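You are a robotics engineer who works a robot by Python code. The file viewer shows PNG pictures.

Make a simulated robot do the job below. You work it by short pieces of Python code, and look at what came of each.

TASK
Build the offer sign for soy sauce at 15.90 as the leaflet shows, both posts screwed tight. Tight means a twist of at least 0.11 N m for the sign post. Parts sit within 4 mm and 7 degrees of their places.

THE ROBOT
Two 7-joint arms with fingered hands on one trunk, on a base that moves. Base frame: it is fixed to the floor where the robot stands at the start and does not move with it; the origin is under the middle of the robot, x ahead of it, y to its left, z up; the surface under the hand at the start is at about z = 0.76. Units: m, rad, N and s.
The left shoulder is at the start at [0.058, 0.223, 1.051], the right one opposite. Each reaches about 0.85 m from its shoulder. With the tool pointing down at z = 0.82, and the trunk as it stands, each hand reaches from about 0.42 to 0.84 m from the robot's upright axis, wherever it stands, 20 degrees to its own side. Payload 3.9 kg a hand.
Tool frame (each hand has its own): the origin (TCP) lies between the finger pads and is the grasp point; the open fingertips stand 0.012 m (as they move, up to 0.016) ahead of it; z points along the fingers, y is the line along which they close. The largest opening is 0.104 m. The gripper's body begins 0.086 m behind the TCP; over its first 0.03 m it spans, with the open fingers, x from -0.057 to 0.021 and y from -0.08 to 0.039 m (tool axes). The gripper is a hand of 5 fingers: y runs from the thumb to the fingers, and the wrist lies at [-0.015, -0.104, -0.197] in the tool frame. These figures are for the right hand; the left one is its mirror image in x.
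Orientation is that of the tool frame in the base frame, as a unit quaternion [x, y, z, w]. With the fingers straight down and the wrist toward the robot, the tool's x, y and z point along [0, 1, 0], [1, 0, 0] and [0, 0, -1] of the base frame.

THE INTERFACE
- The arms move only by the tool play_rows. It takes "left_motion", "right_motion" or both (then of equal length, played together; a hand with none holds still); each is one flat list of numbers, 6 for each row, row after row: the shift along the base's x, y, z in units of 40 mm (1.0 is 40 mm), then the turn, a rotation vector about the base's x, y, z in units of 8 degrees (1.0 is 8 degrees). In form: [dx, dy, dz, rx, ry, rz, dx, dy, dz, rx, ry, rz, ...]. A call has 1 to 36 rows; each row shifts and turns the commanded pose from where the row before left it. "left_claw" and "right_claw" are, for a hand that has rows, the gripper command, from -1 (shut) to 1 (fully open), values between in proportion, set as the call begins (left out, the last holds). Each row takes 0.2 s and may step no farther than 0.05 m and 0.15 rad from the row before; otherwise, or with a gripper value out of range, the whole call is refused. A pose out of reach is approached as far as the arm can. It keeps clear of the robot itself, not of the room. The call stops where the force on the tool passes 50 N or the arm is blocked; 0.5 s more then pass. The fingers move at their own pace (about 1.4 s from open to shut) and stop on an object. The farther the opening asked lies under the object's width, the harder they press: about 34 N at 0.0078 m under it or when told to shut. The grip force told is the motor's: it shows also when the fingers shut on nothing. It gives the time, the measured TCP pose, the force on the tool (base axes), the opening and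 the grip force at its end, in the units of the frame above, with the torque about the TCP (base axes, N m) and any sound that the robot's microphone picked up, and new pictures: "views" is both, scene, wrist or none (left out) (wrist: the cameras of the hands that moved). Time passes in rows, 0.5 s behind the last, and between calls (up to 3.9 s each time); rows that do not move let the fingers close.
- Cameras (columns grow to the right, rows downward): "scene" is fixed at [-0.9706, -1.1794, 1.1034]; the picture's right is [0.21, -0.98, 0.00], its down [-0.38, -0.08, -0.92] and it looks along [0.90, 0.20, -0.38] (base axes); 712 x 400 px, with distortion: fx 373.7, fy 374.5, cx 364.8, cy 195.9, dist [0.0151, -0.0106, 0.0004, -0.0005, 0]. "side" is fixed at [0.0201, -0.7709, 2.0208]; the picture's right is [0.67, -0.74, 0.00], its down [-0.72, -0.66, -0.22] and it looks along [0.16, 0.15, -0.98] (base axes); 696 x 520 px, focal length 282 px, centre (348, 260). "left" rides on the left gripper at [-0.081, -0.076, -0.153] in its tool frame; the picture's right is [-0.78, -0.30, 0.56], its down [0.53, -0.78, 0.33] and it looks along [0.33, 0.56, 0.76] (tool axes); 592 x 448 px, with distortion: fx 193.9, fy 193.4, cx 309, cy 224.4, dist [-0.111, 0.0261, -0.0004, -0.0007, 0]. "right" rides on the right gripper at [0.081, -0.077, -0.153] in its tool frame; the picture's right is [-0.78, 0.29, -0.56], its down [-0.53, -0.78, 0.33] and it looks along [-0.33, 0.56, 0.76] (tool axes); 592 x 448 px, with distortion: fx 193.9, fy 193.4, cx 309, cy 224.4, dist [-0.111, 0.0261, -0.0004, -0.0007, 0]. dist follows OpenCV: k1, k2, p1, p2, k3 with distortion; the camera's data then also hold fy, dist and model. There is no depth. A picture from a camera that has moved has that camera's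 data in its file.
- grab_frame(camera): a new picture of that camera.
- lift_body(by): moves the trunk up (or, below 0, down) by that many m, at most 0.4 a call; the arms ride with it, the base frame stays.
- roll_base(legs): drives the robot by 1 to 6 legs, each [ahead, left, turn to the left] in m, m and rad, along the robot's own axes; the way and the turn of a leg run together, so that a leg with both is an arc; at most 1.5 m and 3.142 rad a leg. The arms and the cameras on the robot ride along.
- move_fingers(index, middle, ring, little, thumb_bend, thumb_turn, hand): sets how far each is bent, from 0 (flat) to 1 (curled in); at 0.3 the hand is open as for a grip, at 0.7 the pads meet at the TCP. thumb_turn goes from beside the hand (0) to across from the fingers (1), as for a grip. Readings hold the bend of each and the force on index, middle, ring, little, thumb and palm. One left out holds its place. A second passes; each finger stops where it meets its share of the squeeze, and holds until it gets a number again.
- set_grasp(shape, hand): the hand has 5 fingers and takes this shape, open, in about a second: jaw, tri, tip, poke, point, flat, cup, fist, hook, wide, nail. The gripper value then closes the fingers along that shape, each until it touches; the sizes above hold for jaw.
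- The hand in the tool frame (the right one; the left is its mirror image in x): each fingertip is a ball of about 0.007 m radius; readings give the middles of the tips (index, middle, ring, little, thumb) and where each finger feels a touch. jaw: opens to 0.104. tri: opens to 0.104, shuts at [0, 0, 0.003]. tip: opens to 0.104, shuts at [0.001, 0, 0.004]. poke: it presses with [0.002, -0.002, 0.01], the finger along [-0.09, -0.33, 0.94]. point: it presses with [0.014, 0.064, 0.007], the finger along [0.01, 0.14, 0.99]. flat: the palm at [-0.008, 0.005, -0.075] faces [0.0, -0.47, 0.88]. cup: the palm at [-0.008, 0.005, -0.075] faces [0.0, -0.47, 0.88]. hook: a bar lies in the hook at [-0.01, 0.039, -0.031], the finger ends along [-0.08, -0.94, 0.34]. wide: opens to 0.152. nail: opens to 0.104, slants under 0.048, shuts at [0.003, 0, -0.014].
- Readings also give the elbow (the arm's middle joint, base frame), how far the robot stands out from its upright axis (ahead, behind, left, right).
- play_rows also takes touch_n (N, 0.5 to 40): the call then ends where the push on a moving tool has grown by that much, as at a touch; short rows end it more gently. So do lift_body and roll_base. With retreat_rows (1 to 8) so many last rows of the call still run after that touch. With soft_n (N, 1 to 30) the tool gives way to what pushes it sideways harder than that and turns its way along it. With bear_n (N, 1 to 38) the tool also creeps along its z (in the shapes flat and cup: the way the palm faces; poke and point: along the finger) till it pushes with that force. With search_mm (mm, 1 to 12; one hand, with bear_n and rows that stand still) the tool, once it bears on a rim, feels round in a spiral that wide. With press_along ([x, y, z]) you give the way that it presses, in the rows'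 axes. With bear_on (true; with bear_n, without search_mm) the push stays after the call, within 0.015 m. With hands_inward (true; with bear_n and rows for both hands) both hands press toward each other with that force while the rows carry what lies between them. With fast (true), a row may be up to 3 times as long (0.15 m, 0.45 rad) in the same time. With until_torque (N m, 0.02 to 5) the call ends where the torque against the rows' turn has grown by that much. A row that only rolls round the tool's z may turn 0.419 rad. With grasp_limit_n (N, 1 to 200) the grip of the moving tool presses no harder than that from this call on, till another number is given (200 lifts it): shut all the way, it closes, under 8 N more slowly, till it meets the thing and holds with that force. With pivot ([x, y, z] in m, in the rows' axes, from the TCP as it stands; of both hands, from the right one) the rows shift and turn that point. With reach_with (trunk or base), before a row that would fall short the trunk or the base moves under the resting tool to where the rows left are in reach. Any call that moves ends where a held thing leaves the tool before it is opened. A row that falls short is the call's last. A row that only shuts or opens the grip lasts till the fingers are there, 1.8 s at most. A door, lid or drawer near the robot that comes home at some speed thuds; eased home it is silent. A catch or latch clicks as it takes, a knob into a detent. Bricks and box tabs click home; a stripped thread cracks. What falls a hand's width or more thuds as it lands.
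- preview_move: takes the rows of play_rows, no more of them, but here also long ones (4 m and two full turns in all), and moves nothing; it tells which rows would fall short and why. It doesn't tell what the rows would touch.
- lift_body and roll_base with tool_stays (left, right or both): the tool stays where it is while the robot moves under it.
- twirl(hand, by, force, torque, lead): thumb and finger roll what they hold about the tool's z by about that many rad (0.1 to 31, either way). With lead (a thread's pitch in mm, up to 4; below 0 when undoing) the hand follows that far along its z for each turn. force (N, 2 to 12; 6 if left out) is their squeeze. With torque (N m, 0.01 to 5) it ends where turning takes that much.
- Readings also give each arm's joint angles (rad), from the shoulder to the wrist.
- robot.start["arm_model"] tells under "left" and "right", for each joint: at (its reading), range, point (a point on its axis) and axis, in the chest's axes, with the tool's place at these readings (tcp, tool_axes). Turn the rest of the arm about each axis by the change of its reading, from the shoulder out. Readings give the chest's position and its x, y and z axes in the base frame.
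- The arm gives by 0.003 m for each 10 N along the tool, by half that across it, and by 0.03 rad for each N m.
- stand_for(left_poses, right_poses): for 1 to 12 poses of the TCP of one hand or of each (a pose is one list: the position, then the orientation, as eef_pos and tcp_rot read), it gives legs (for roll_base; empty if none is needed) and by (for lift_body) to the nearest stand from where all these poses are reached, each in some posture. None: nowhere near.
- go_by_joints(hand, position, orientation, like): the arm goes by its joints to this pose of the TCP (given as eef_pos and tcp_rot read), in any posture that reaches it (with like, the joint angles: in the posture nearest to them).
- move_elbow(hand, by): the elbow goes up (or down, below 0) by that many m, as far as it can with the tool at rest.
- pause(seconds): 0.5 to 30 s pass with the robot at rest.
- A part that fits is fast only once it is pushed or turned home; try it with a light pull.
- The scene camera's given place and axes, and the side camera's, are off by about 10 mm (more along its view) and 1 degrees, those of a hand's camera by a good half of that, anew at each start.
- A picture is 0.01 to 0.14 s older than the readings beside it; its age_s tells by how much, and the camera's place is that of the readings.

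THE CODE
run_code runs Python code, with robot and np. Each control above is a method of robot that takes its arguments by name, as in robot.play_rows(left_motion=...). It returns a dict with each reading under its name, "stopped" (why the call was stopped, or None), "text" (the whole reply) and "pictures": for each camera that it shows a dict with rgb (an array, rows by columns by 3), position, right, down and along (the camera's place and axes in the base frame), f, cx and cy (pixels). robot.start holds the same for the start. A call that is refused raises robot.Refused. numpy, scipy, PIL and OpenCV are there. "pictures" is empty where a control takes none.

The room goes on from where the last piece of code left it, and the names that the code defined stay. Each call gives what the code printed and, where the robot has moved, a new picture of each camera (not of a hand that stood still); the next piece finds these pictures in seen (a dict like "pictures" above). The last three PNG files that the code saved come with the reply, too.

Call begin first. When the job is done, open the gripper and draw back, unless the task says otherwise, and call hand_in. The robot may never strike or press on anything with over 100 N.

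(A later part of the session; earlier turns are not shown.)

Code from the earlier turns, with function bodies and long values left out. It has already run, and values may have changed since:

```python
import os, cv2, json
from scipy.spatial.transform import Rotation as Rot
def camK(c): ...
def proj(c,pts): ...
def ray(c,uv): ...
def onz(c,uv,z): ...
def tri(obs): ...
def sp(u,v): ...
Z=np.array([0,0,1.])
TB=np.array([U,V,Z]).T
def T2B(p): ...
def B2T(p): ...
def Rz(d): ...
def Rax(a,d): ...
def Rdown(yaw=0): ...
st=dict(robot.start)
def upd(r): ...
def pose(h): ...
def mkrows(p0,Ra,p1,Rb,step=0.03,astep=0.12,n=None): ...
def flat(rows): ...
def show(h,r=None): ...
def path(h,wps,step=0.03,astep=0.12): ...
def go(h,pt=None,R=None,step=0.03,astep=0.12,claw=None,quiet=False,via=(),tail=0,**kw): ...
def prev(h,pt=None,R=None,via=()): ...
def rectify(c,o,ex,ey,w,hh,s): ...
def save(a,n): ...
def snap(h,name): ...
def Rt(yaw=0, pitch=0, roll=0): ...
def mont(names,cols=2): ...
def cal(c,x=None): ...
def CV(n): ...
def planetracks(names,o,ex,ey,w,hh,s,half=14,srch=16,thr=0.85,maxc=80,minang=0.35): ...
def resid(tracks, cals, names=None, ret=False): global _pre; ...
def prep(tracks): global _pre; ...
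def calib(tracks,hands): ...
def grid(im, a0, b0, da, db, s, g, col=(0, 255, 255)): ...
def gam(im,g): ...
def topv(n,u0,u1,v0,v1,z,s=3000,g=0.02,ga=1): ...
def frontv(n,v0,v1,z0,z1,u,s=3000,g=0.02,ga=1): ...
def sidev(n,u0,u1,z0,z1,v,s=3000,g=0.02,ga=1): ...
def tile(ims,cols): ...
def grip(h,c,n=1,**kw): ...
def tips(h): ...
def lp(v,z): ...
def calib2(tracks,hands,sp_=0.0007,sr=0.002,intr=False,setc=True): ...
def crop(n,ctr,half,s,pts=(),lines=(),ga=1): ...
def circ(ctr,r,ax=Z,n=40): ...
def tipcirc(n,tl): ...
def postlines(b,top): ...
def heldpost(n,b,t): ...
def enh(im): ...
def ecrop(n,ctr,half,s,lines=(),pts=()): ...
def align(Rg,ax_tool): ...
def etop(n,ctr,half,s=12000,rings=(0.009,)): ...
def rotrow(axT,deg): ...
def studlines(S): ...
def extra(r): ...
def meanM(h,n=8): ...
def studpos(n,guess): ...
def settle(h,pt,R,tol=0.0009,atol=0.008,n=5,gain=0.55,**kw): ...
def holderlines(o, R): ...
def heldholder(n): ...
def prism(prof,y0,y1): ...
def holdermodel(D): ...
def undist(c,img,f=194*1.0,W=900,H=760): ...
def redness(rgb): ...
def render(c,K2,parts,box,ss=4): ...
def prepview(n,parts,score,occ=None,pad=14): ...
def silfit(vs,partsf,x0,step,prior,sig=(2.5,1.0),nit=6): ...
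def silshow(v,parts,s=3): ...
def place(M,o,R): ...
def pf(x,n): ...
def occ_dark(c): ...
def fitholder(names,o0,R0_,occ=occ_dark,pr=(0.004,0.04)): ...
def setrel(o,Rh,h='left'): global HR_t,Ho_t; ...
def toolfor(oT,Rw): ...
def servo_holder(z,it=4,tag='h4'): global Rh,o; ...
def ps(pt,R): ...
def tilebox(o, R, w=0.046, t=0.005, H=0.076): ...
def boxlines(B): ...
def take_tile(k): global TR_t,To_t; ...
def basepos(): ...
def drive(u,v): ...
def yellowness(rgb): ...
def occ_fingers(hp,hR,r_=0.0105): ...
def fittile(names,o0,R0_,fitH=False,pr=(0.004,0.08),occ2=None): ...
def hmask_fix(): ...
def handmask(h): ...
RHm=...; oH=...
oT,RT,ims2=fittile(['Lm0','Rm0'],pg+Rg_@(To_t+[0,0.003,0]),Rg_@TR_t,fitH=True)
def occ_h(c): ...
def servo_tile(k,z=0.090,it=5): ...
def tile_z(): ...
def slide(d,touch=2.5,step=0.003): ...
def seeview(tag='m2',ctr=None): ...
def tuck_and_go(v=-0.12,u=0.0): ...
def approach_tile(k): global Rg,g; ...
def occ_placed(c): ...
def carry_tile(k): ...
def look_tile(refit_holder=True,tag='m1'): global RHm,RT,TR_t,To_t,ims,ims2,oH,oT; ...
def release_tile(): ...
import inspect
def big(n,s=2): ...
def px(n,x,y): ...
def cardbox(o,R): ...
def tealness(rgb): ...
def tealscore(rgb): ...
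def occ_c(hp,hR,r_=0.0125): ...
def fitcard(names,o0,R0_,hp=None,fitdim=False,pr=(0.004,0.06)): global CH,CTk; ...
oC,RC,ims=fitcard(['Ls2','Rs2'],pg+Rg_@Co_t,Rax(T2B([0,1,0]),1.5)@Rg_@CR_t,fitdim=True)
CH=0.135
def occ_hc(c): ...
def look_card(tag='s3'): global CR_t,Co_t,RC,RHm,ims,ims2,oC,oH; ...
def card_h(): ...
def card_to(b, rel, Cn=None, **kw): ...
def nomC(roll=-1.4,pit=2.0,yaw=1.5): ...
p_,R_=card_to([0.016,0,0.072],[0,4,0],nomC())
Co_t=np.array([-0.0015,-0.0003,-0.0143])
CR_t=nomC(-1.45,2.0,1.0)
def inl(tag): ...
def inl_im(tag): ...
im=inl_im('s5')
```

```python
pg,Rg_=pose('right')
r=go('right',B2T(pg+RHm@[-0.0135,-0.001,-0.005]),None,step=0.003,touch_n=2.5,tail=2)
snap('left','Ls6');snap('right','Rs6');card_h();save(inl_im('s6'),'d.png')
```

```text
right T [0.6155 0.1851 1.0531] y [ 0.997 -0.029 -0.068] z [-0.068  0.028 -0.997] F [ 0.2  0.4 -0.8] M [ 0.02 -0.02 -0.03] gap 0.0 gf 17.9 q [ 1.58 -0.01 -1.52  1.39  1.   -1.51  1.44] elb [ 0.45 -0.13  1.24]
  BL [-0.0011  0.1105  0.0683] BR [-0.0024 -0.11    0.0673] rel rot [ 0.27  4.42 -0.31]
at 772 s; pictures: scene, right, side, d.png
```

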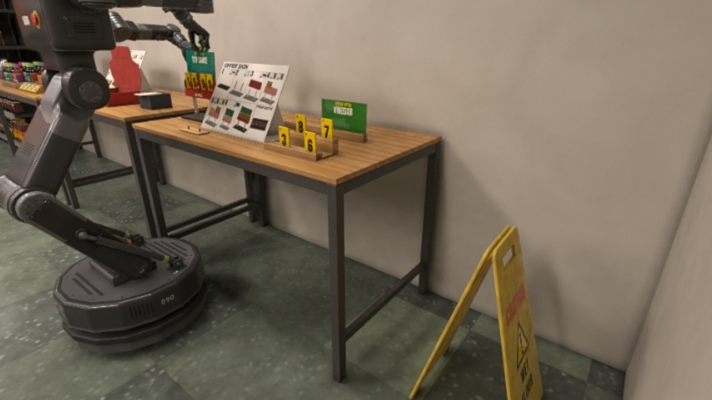

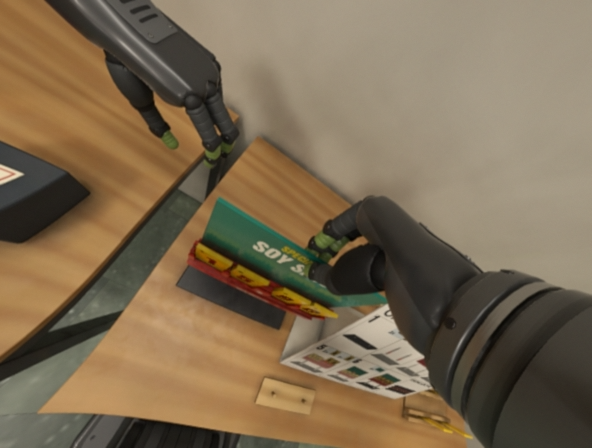

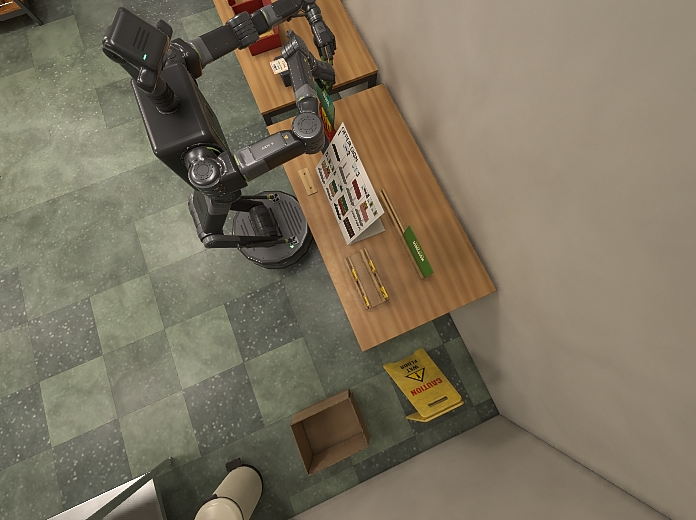

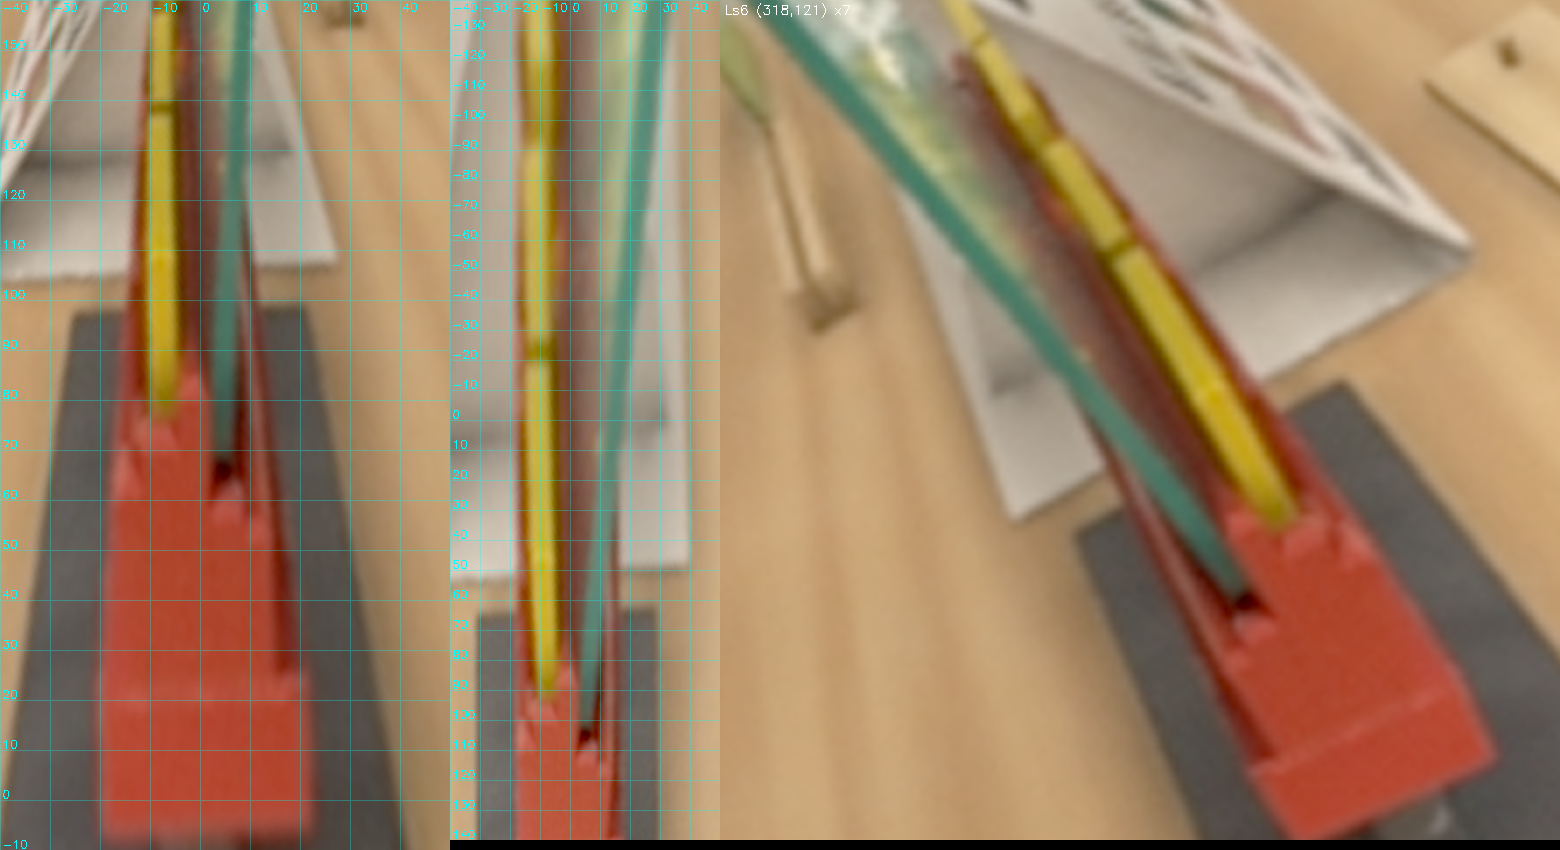

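```python
pg,Rg_=pose('right')
r=go('right',B2T(pg+RHm@[0,0,-0.046]),None,step=0.003,touch_n=2.5)
tips('right');snap('left','Ls7');snap('right','Rs7');card_h();save(inl_im('s7'),'d.png')
```

```text
right T [0.6169 0.1846 1.0169] y [ 0.997 -0.029 -0.068] z [-0.068  0.028 -0.997] F [0.9 1.1 1.9] M [-0.03 -0.09 -0.04] gap 0.0 gf 17.9 q [ 1.52 -0.01 -1.57  1.39  0.94 -1.47  1.46] elb [ 0.45 -0.13  1.22]
  STOPPED: stopped in row 15 (right hand): the force on the tool changed by as much as was asked; the commanded pose now lies on the row's line, as far along as the tool got
right tri gap 0.0 gf 17.9 ff [8.9, 8.0, 0.0, 0.1, 16.7, 0.0] tips [[0.0088, 0.0061, 0.0041], [-0.01, 0.0077, 0.0038], [-0.0244, -0.0038, -0.065], [-0.0368, -0.0056, -0.0709], [-0.0008, -0.0056, 0.004]]
  BL [0.0012 0.1101 0.0321] BR [-0.     -0.1103  0.0312] rel rot [ 0.27  4.42 -0.31]
at 775 s; pictures: scene, right, side, d.png
```

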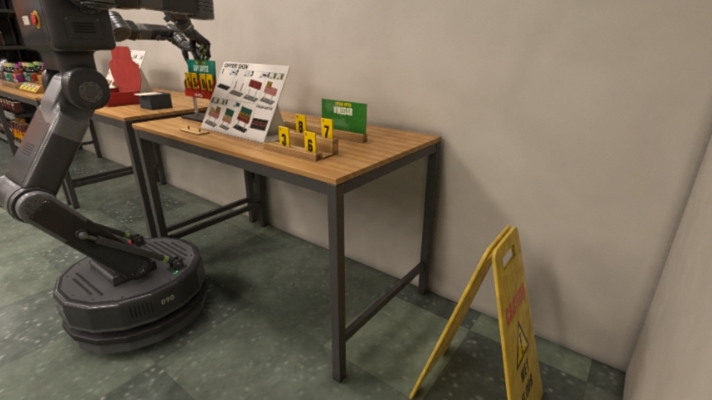

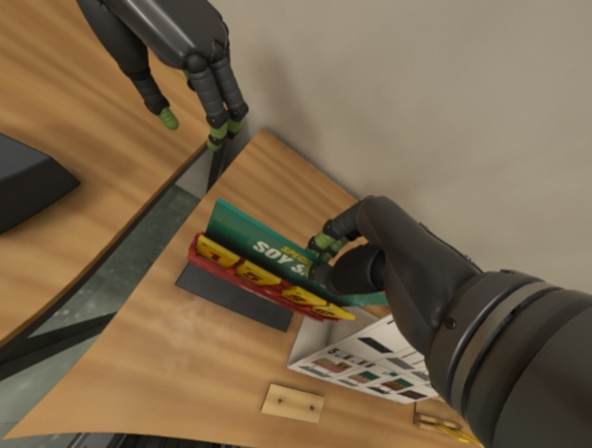

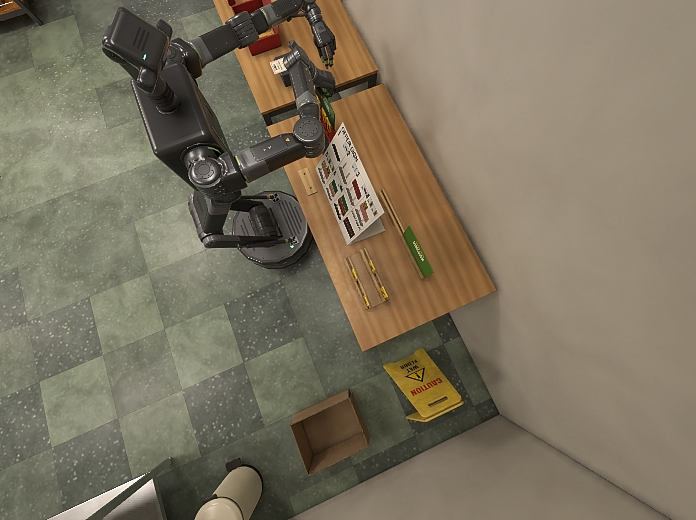

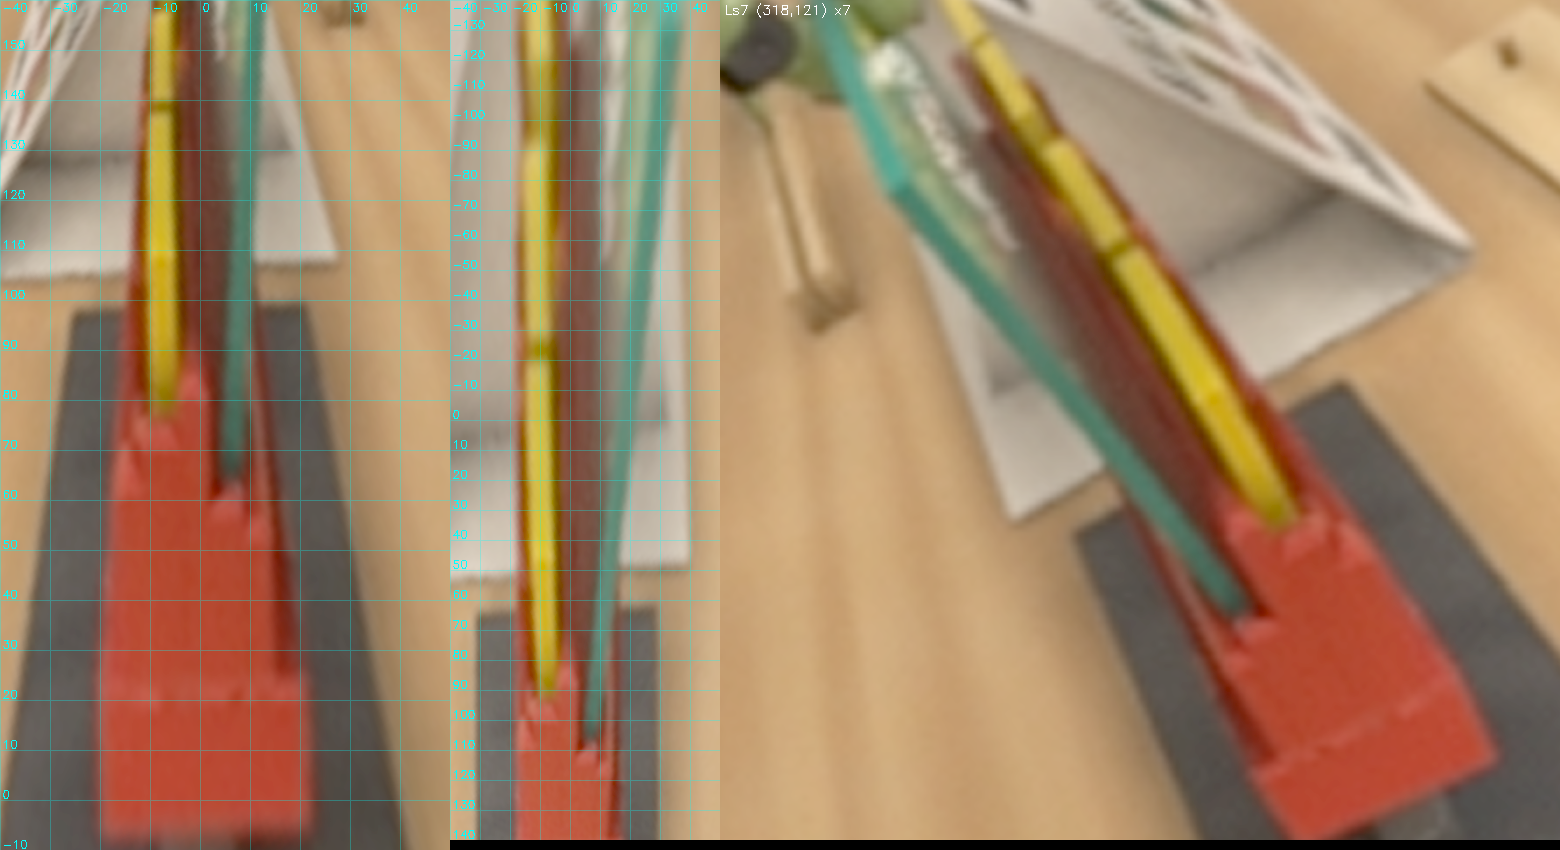

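```python
pg,Rg_=pose('right')
Rn_=Rax(T2B([0,1,0]),-4.0)@Rg_
r=go('right',B2T(pg+RHm@[-0.0062,0,0.0003]),Rn_,step=0.002,astep=0.02,tail=3)
print(B2T(st['right_mean force']))
snap('left','Ls8');snap('right','Rs8');card_h();save(inl_im('s8'),'d.png')
```

```text
right T [0.6104 0.1848 1.0164] y [ 1.    -0.028 -0.001] z [-0.001  0.024 -1.   ] F [-0.5 -0.1  2. ] M [-0.01  0.01 -0.01] gap 0.0 gf 17.9 q [ 1.52  0.   -1.59  1.46  0.87 -1.48  1.54] elb [ 0.45 -0.13  1.22]
[-0.2555 -0.3341  1.12  ]
  BL [0.0027 0.1098 0.0307] BR [ 0.0017 -0.1107  0.0304] rel rot [ 0.08  0.57 -0.28]
at 777 s; pictures: scene, right, side, d.png
```

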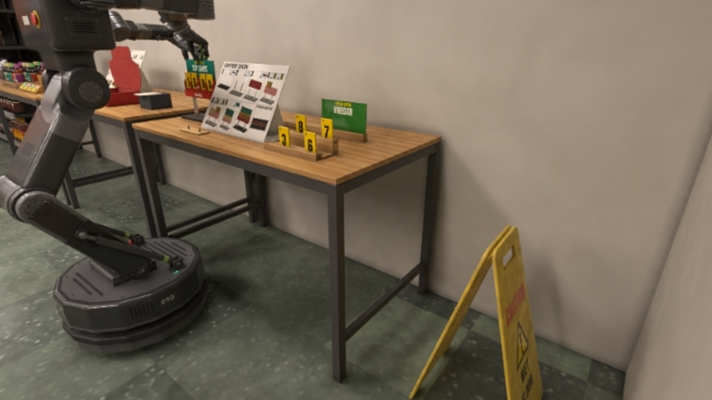

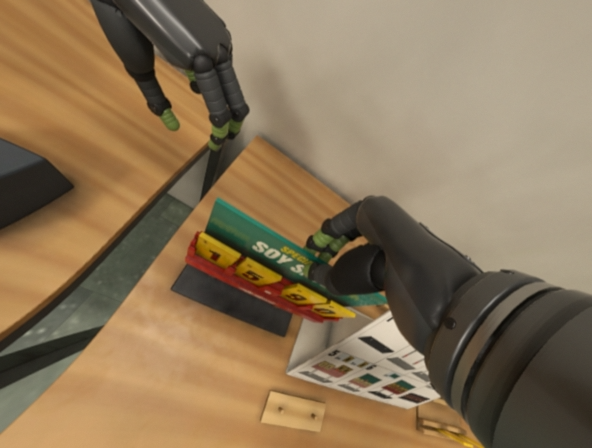

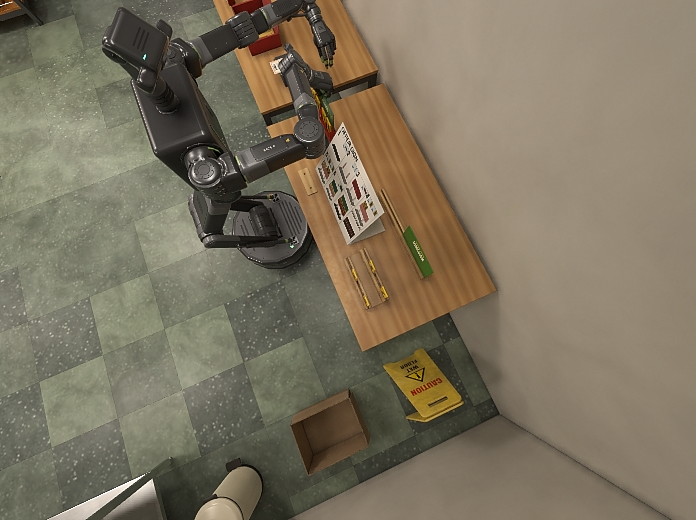

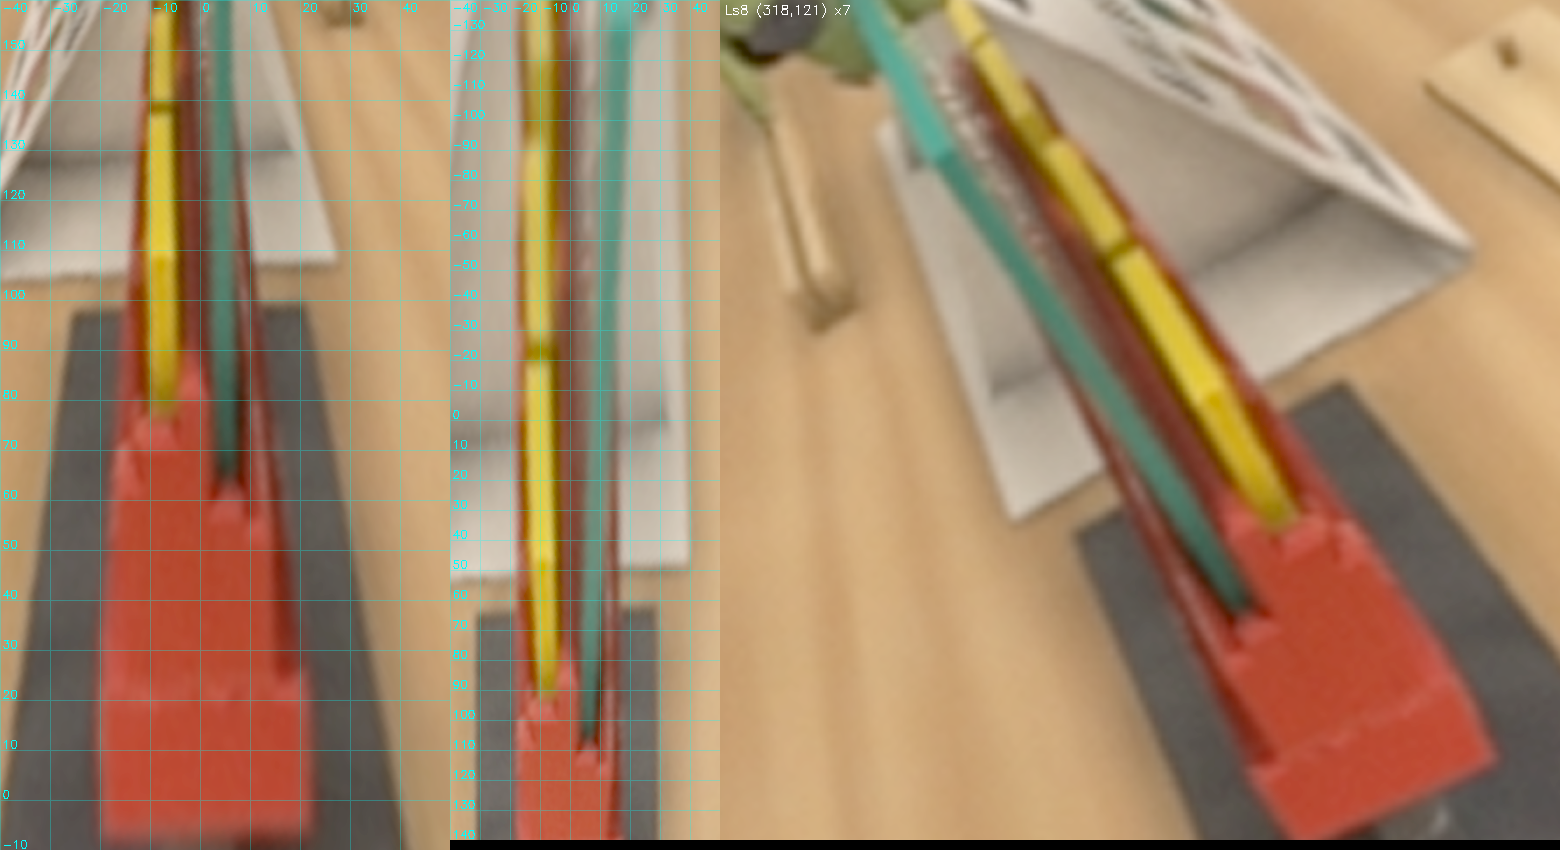

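```python
r=grip('right',-0.4,5);tips('right');print(r['text'][-300:])
snap('left','Ls9')
pg,Rg_=pose('right')
r=go('right',B2T(pg)+[0,0,0.06],None,step=0.01,tail=3)
snap('left','Ls10');snap('right','Rs10')
save(inl_im('s9'),'c.png');save(inl_im('s10'),'d.png')
```

```text
right tri gap 0.0305 gf 0.1 ff [0.0, 0.1, 0.0, 0.0, 0.0, 0.0] tips [[0.0087, 0.0215, 0.0044], [-0.0087, 0.0217, 0.0033], [-0.0252, -0.0066, -0.0558], [-0.0362, -0.008, -0.0618], [-0.0001, -0.0237, 0.003]]
about the tool's z of: [1.047, -2.269]
trunk travel left (down, up): [-0.356, 0.036]
robot x, y, heading: [0.1321, 0.0193, -0.42]
stands out: [0.647, 0.329, 0.511, 0.276]
chest position: [0.1092, 0.0332, 1.2429]
chest axes: [[0.9119, -0.4103, -0.008], [0.4103, 0.912, -0.0018], [0.008, -0.0016, 1.0]]
right T [0.6104 0.1847 1.0763] y [ 1.    -0.028 -0.001] z [-0.001  0.024 -1.   ] F [-0.4  0.5  0.5] M [-0.02 -0.01  0.  ] gap 0.0305 gf 0.2 q [ 1.6   0.   -1.5   1.46  0.95 -1.56  1.48] elb [ 0.45 -0.13  1.25]
at 781 s; pictures: scene, right, side, c.png, d.png
```

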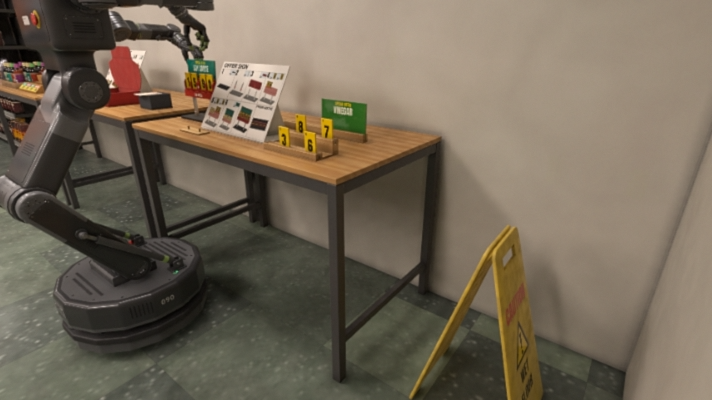

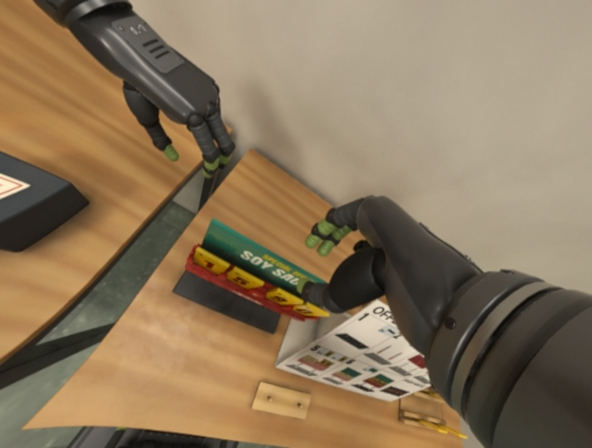

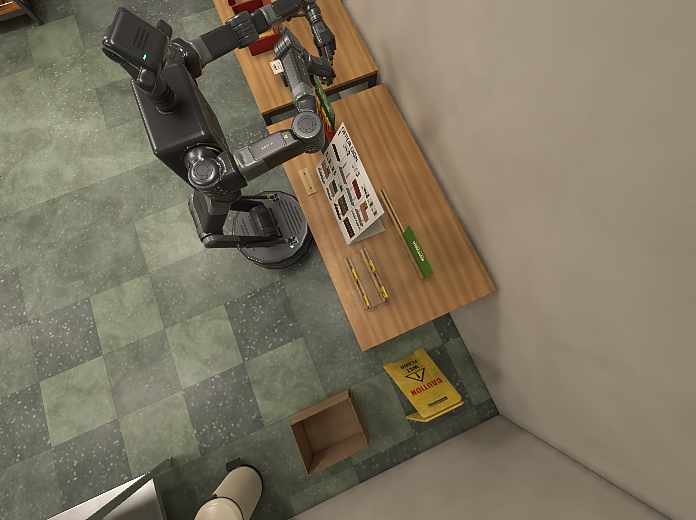

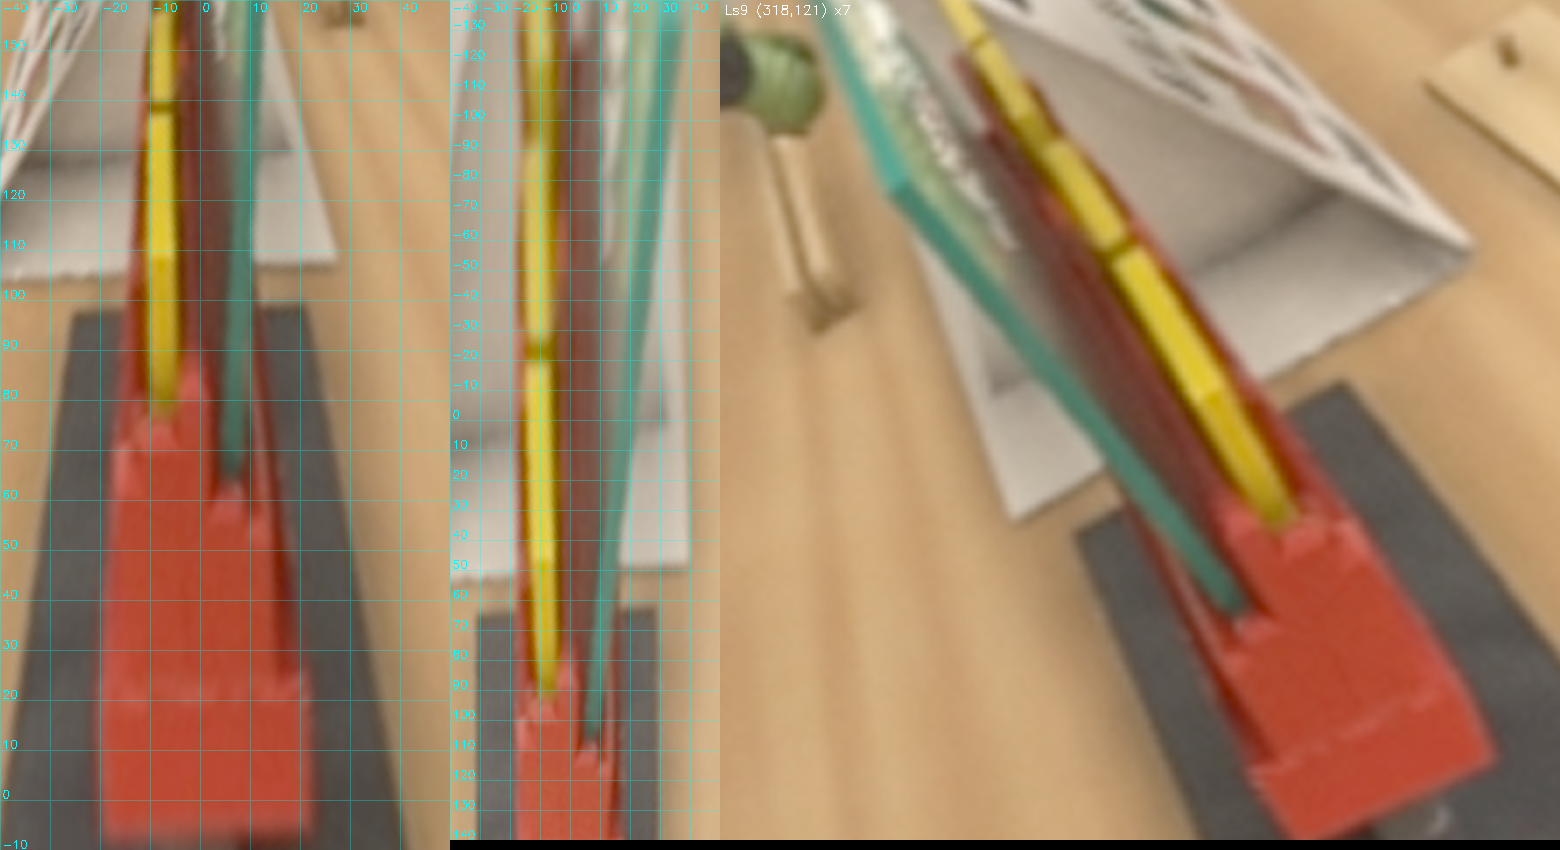

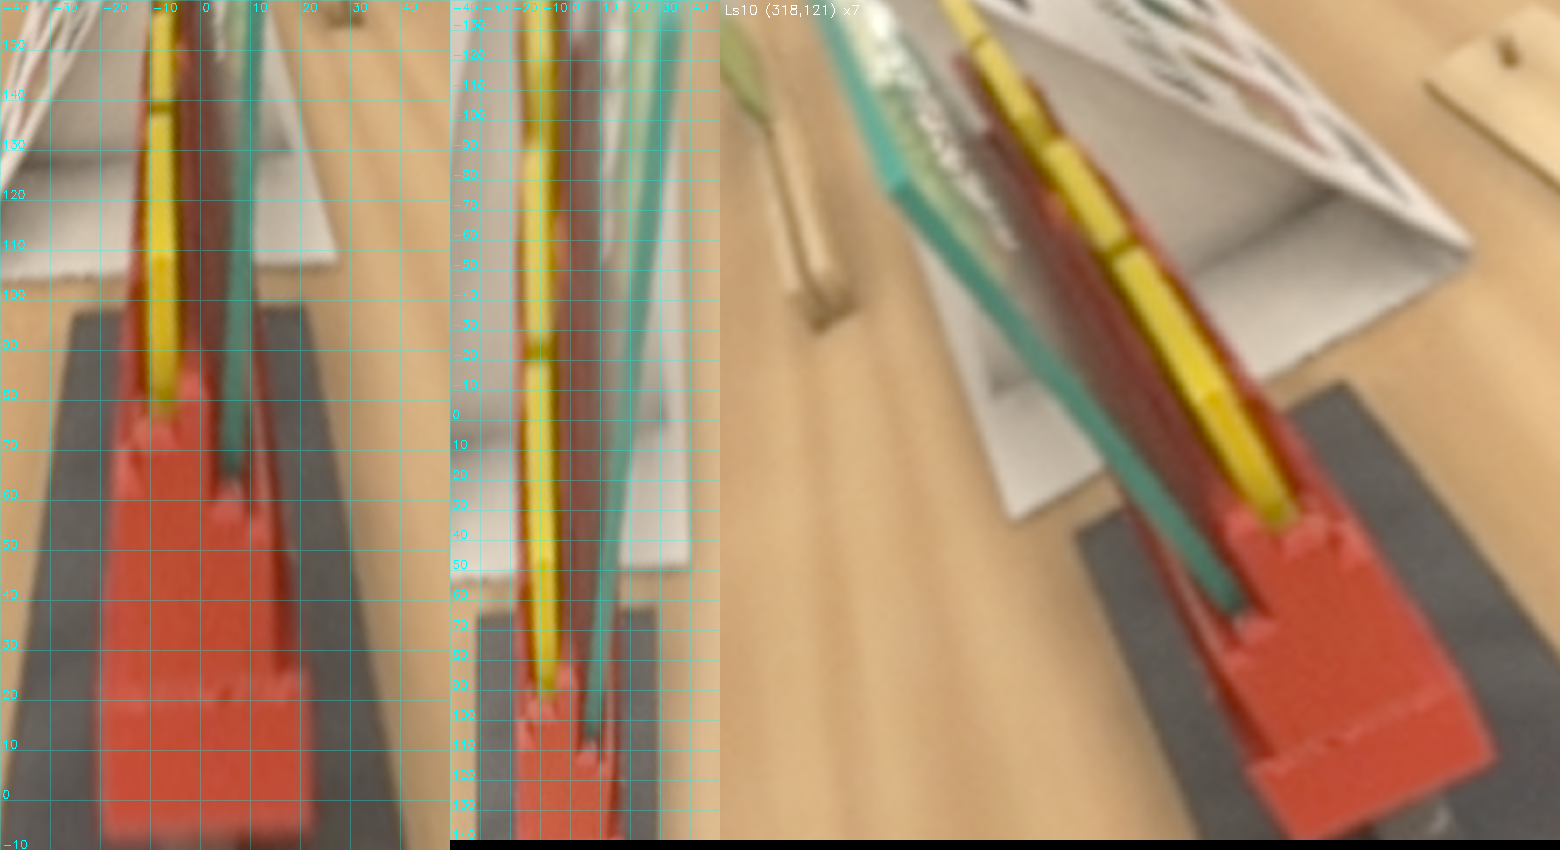

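```python
Rp=Rt(-0.4,0)
go('right',[0.613,0.1848,1.06],Rp,quiet=True);settle('right',[0.613,0.1848,1.05],Rp)
r=go('right',[0.613,0.1848,1.023],Rp,step=0.005,touch_n=2.5)
def endv(n,z0=-0.03,z1=0.17,s=4000):
    o=oH+TB@Rz(-0.35)@[-0.035,0.1137,z1];ex=TB@Rz(-0.35)@[1,0,0]
    a=gam(rectify(CV(n),o,ex,-Z,0.07,z1-z0,s),0.6);a=grid(a,-0.035,z1,1,-1,s,0.01);cv2.putText(a,n,(30,a.shape[0]-6),0,0.5,(255,255,255),1);return a
out=[endv('Ls10')]
for i,u in enumerate([0.603,0.599,0.5965,0.594]):
    r=go('right',[u,0.1848,1.023],Rp,step=0.002,tail=4,quiet=True)
    F=B2T(st['right_mean force']);print(B2T(st['right_eef_pos']),F.round(2),st['right_finger forces'],r['stopped'])
    snap('left','Lp%d'%i);out.append(endv('Lp%d'%i))
    if F[0]>1.5: break
save(np.hstack(out),'e.png')
```

```text
right T [0.6129 0.1844 1.0494] y [ 1.    -0.007 -0.001] z [-0.001 -0.002 -1.   ] F [ 0.3  0.3 -1. ] M [-0.02  0.   -0.02] gap 0.0305 gf 0.1 q [ 1.57 -0.01 -1.54  1.45  0.92 -1.53  1.47] elb [ 0.45 -0.13  1.24]
right T [0.6128 0.1842 1.0209] y [ 1.    -0.007 -0.001] z [-0.001 -0.002 -1.   ] F [-0.  -0.2 -0.1] M [ 0.   -0.01 -0.01] gap 0.0305 gf 0.0 q [ 1.54 -0.01 -1.59  1.44  0.89 -1.49  1.49] elb [ 0.45 -0.13  1.23]
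[0.6031 0.1855 1.0254] [ 0.16 -0.03  0.07] [0.0, 0.1, 0.0, 0.0, 0.0, 0.0] None
[0.6006 0.1854 1.024 ] [ 0.23 -0.02 -0.03] [0.1, 0.0, 0.0, 0.0, 0.0, 0.0] None
[0.5954 0.1832 1.021 ] [ 0.32 -0.1   0.1 ] [0.1, 0.1, 0.0, 0.0, 0.0, 0.0] None
[0.594  0.1859 1.0226] [ 0.27  0.07 -0.18] [0.1, 0.0, 0.0, 0.0, 0.1, 0.0] None
at 793 s; pictures: scene, right, side, e.png
```

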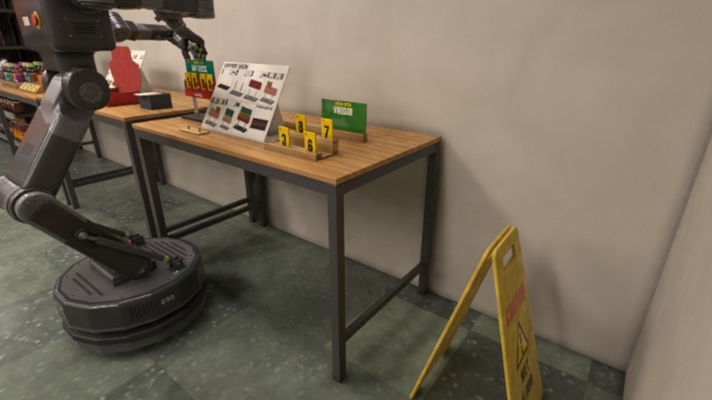

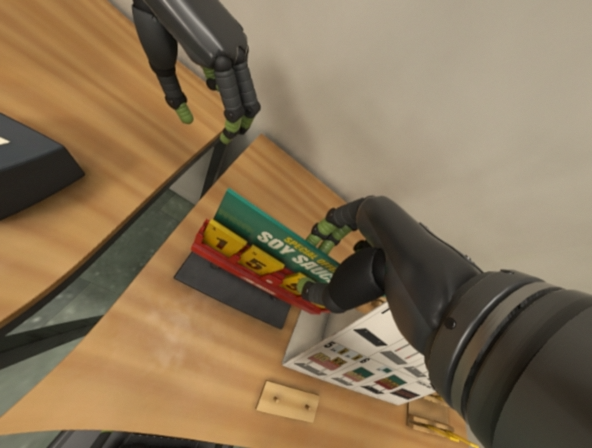

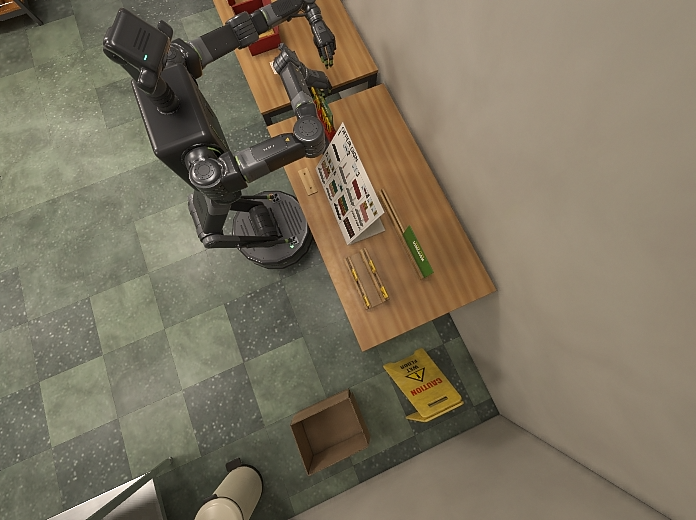

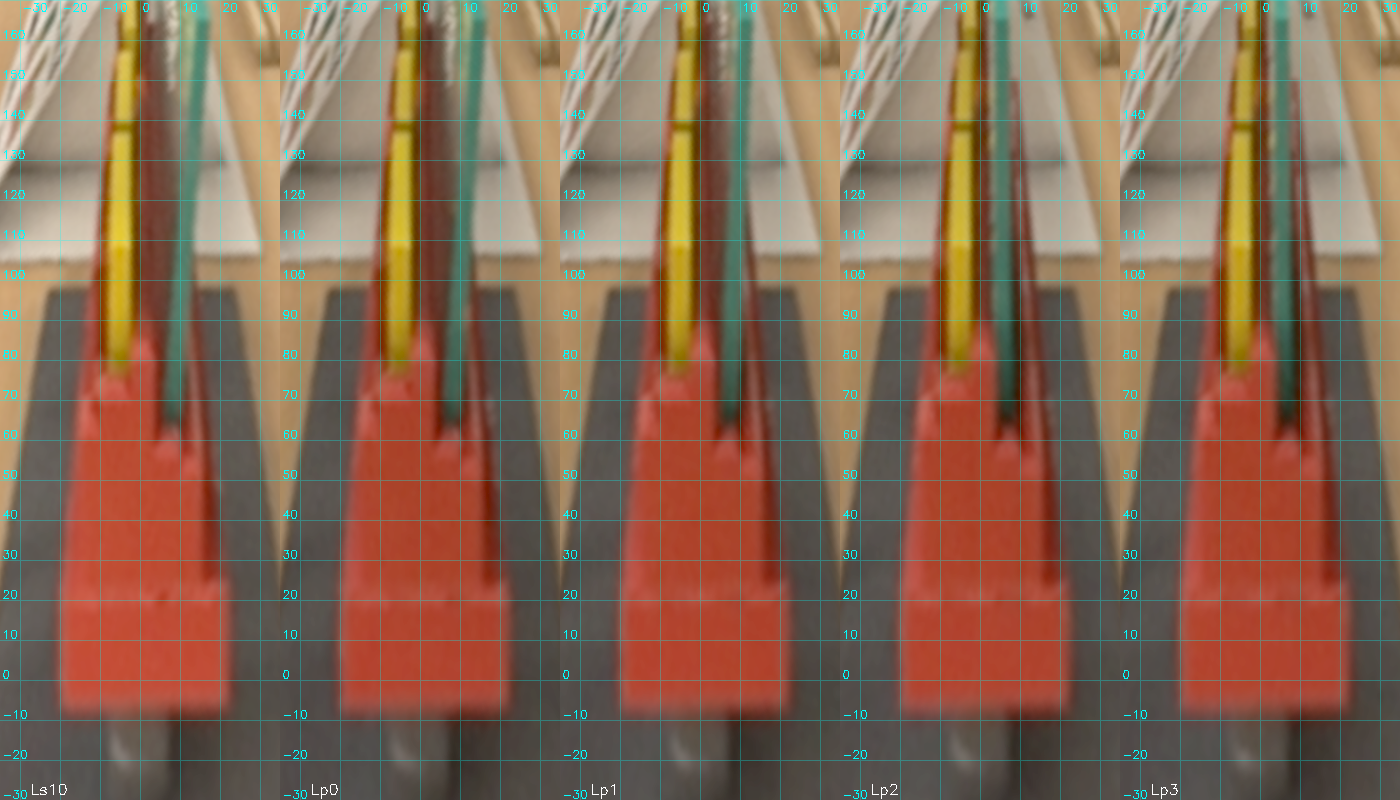

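```python
r=go('right',[0.606,0.1848,1.023],Rp,step=0.001,tail=4)
snap('left','Lp4')
r=go('right',[0.607,0.1848,1.085],Rp,step=0.01,tail=2)
r=upd(robot.pause(seconds=2))
snap('left','Lp5')
save(np.hstack([endv(n) for n in['Lp3','Lp4','Lp5']]),'f.png')
```

```text
right T [0.6072 0.1827 1.0247] y [ 1.    -0.002 -0.006] z [-0.006  0.002 -1.   ] F [ 0.6 -0.1  0. ] M [-0.02 -0.02  0.01] gap 0.0305 gf 0.1 q [ 1.54  0.   -1.57  1.48  0.89 -1.5   1.5 ] elb [ 0.45 -0.13  1.23]
right T [0.6066 0.1866 1.086 ] y [ 1.    -0.012  0.004] z [ 0.004 -0.005 -1.   ] F [ 1.6  0.8 -0.1] M [-0.01 -0.02 -0.01] gap 0.0305 gf 0.1 q [ 1.63 -0.01 -1.51  1.46  0.97 -1.58  1.47] elb [ 0.45 -0.13  1.26]
at 800 s; pictures: scene, right, side, f.png
```

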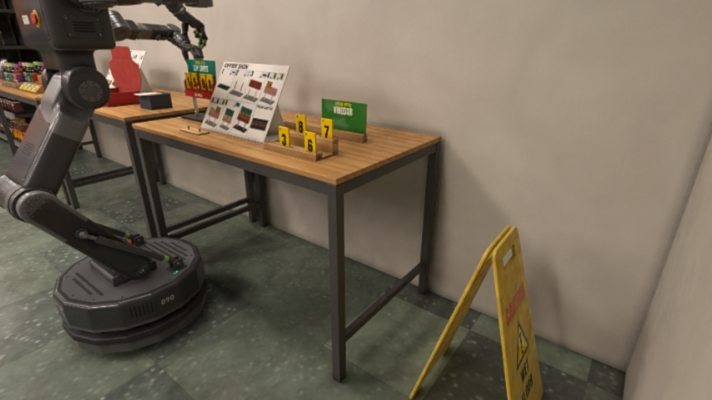

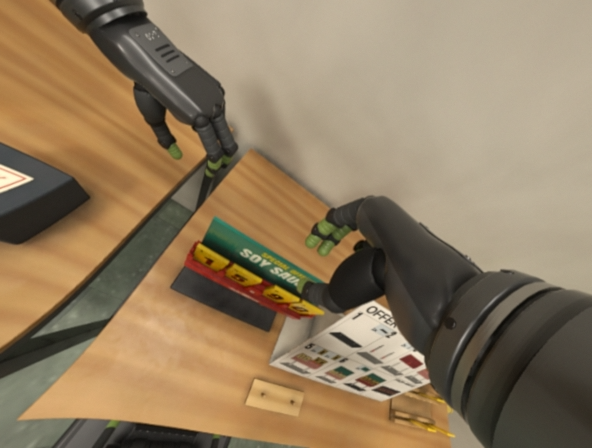

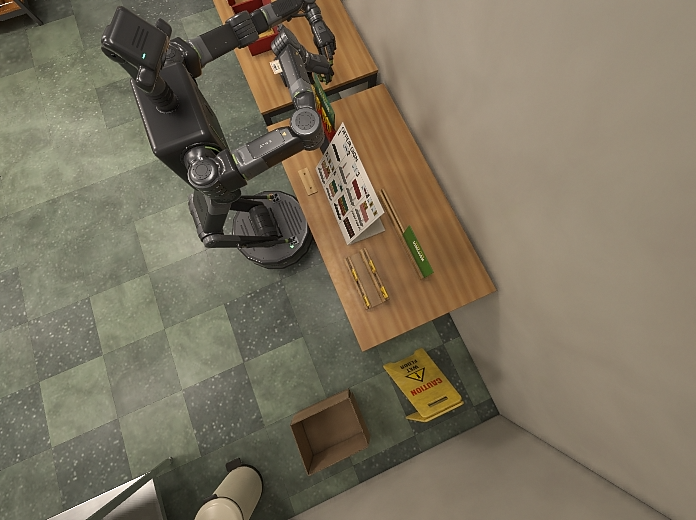

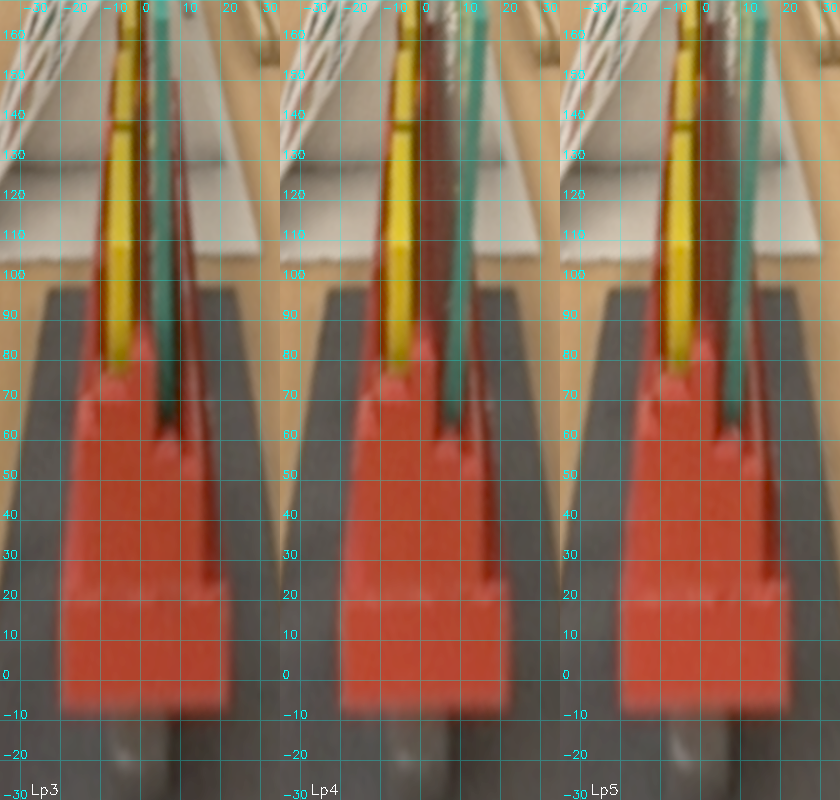

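```python
settle('right',[0.612,0.1848,1.05],Rp)
r=go('right',[0.612,0.1848,1.023],Rp,step=0.005,touch_n=2.5)
r=go('right',[0.597,0.1848,1.023],Rp,step=0.002,quiet=True)
out=[]
for i,u in enumerate([0.594,0.592,0.590,0.588]):
    r=go('right',[u,0.1848,1.023],Rp,step=0.002,tail=4,quiet=True)
    F=B2T(st['right_mean force']);ff=st['right_finger forces'];print(B2T(st['right_eef_pos']),F.round(2),ff,r['stopped'])
    snap('left','Lq%d'%i);out.append(endv('Lq%d'%i))
    if F[0]>1.3 or ff[0]+ff[1]>1.0: break
save(np.hstack(out),'e.png')
```

```text
right T [0.6112 0.1851 1.0492] y [ 1.    -0.001  0.003] z [ 0.003  0.008 -1.   ] F [-0.1  0.9 -0.2] M [-0.   -0.02  0.01] gap 0.0305 gf 0.0 q [ 1.58  0.   -1.54  1.47  0.92 -1.53  1.47] elb [ 0.45 -0.13  1.24]
right T [0.6115 0.185  1.0231] y [ 1.    -0.014  0.005] z [ 0.005 -0.003 -1.   ] F [-0.2 -0.6  1.7] M [-0.01  0.03  0.01] gap 0.0305 gf 0.1 q [ 1.54 -0.01 -1.57  1.45  0.88 -1.51  1.49] elb [ 0.45 -0.13  1.22]
[0.5936 0.183  1.022 ] [-0.01  0.36  0.41] [0.1, 0.1, 0.1, 0.0, 0.0, 0.0] None
[0.5913 0.1847 1.0228] [0.08 0.06 0.14] [0.1, 0.0, 0.0, 0.1, 0.0, 0.0] None
[0.5904 0.1846 1.0241] [0.04 0.09 0.25] [0.2, 0.1, 0.0, 0.0, 0.0, 0.1] None
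[0.5877 0.1852 1.0217] [ 0.24 -0.23  0.29] [0.1, 0.2, 0.0, 0.0, 0.1, 0.0] None
at 812 s; pictures: scene, right, side, e.png
```

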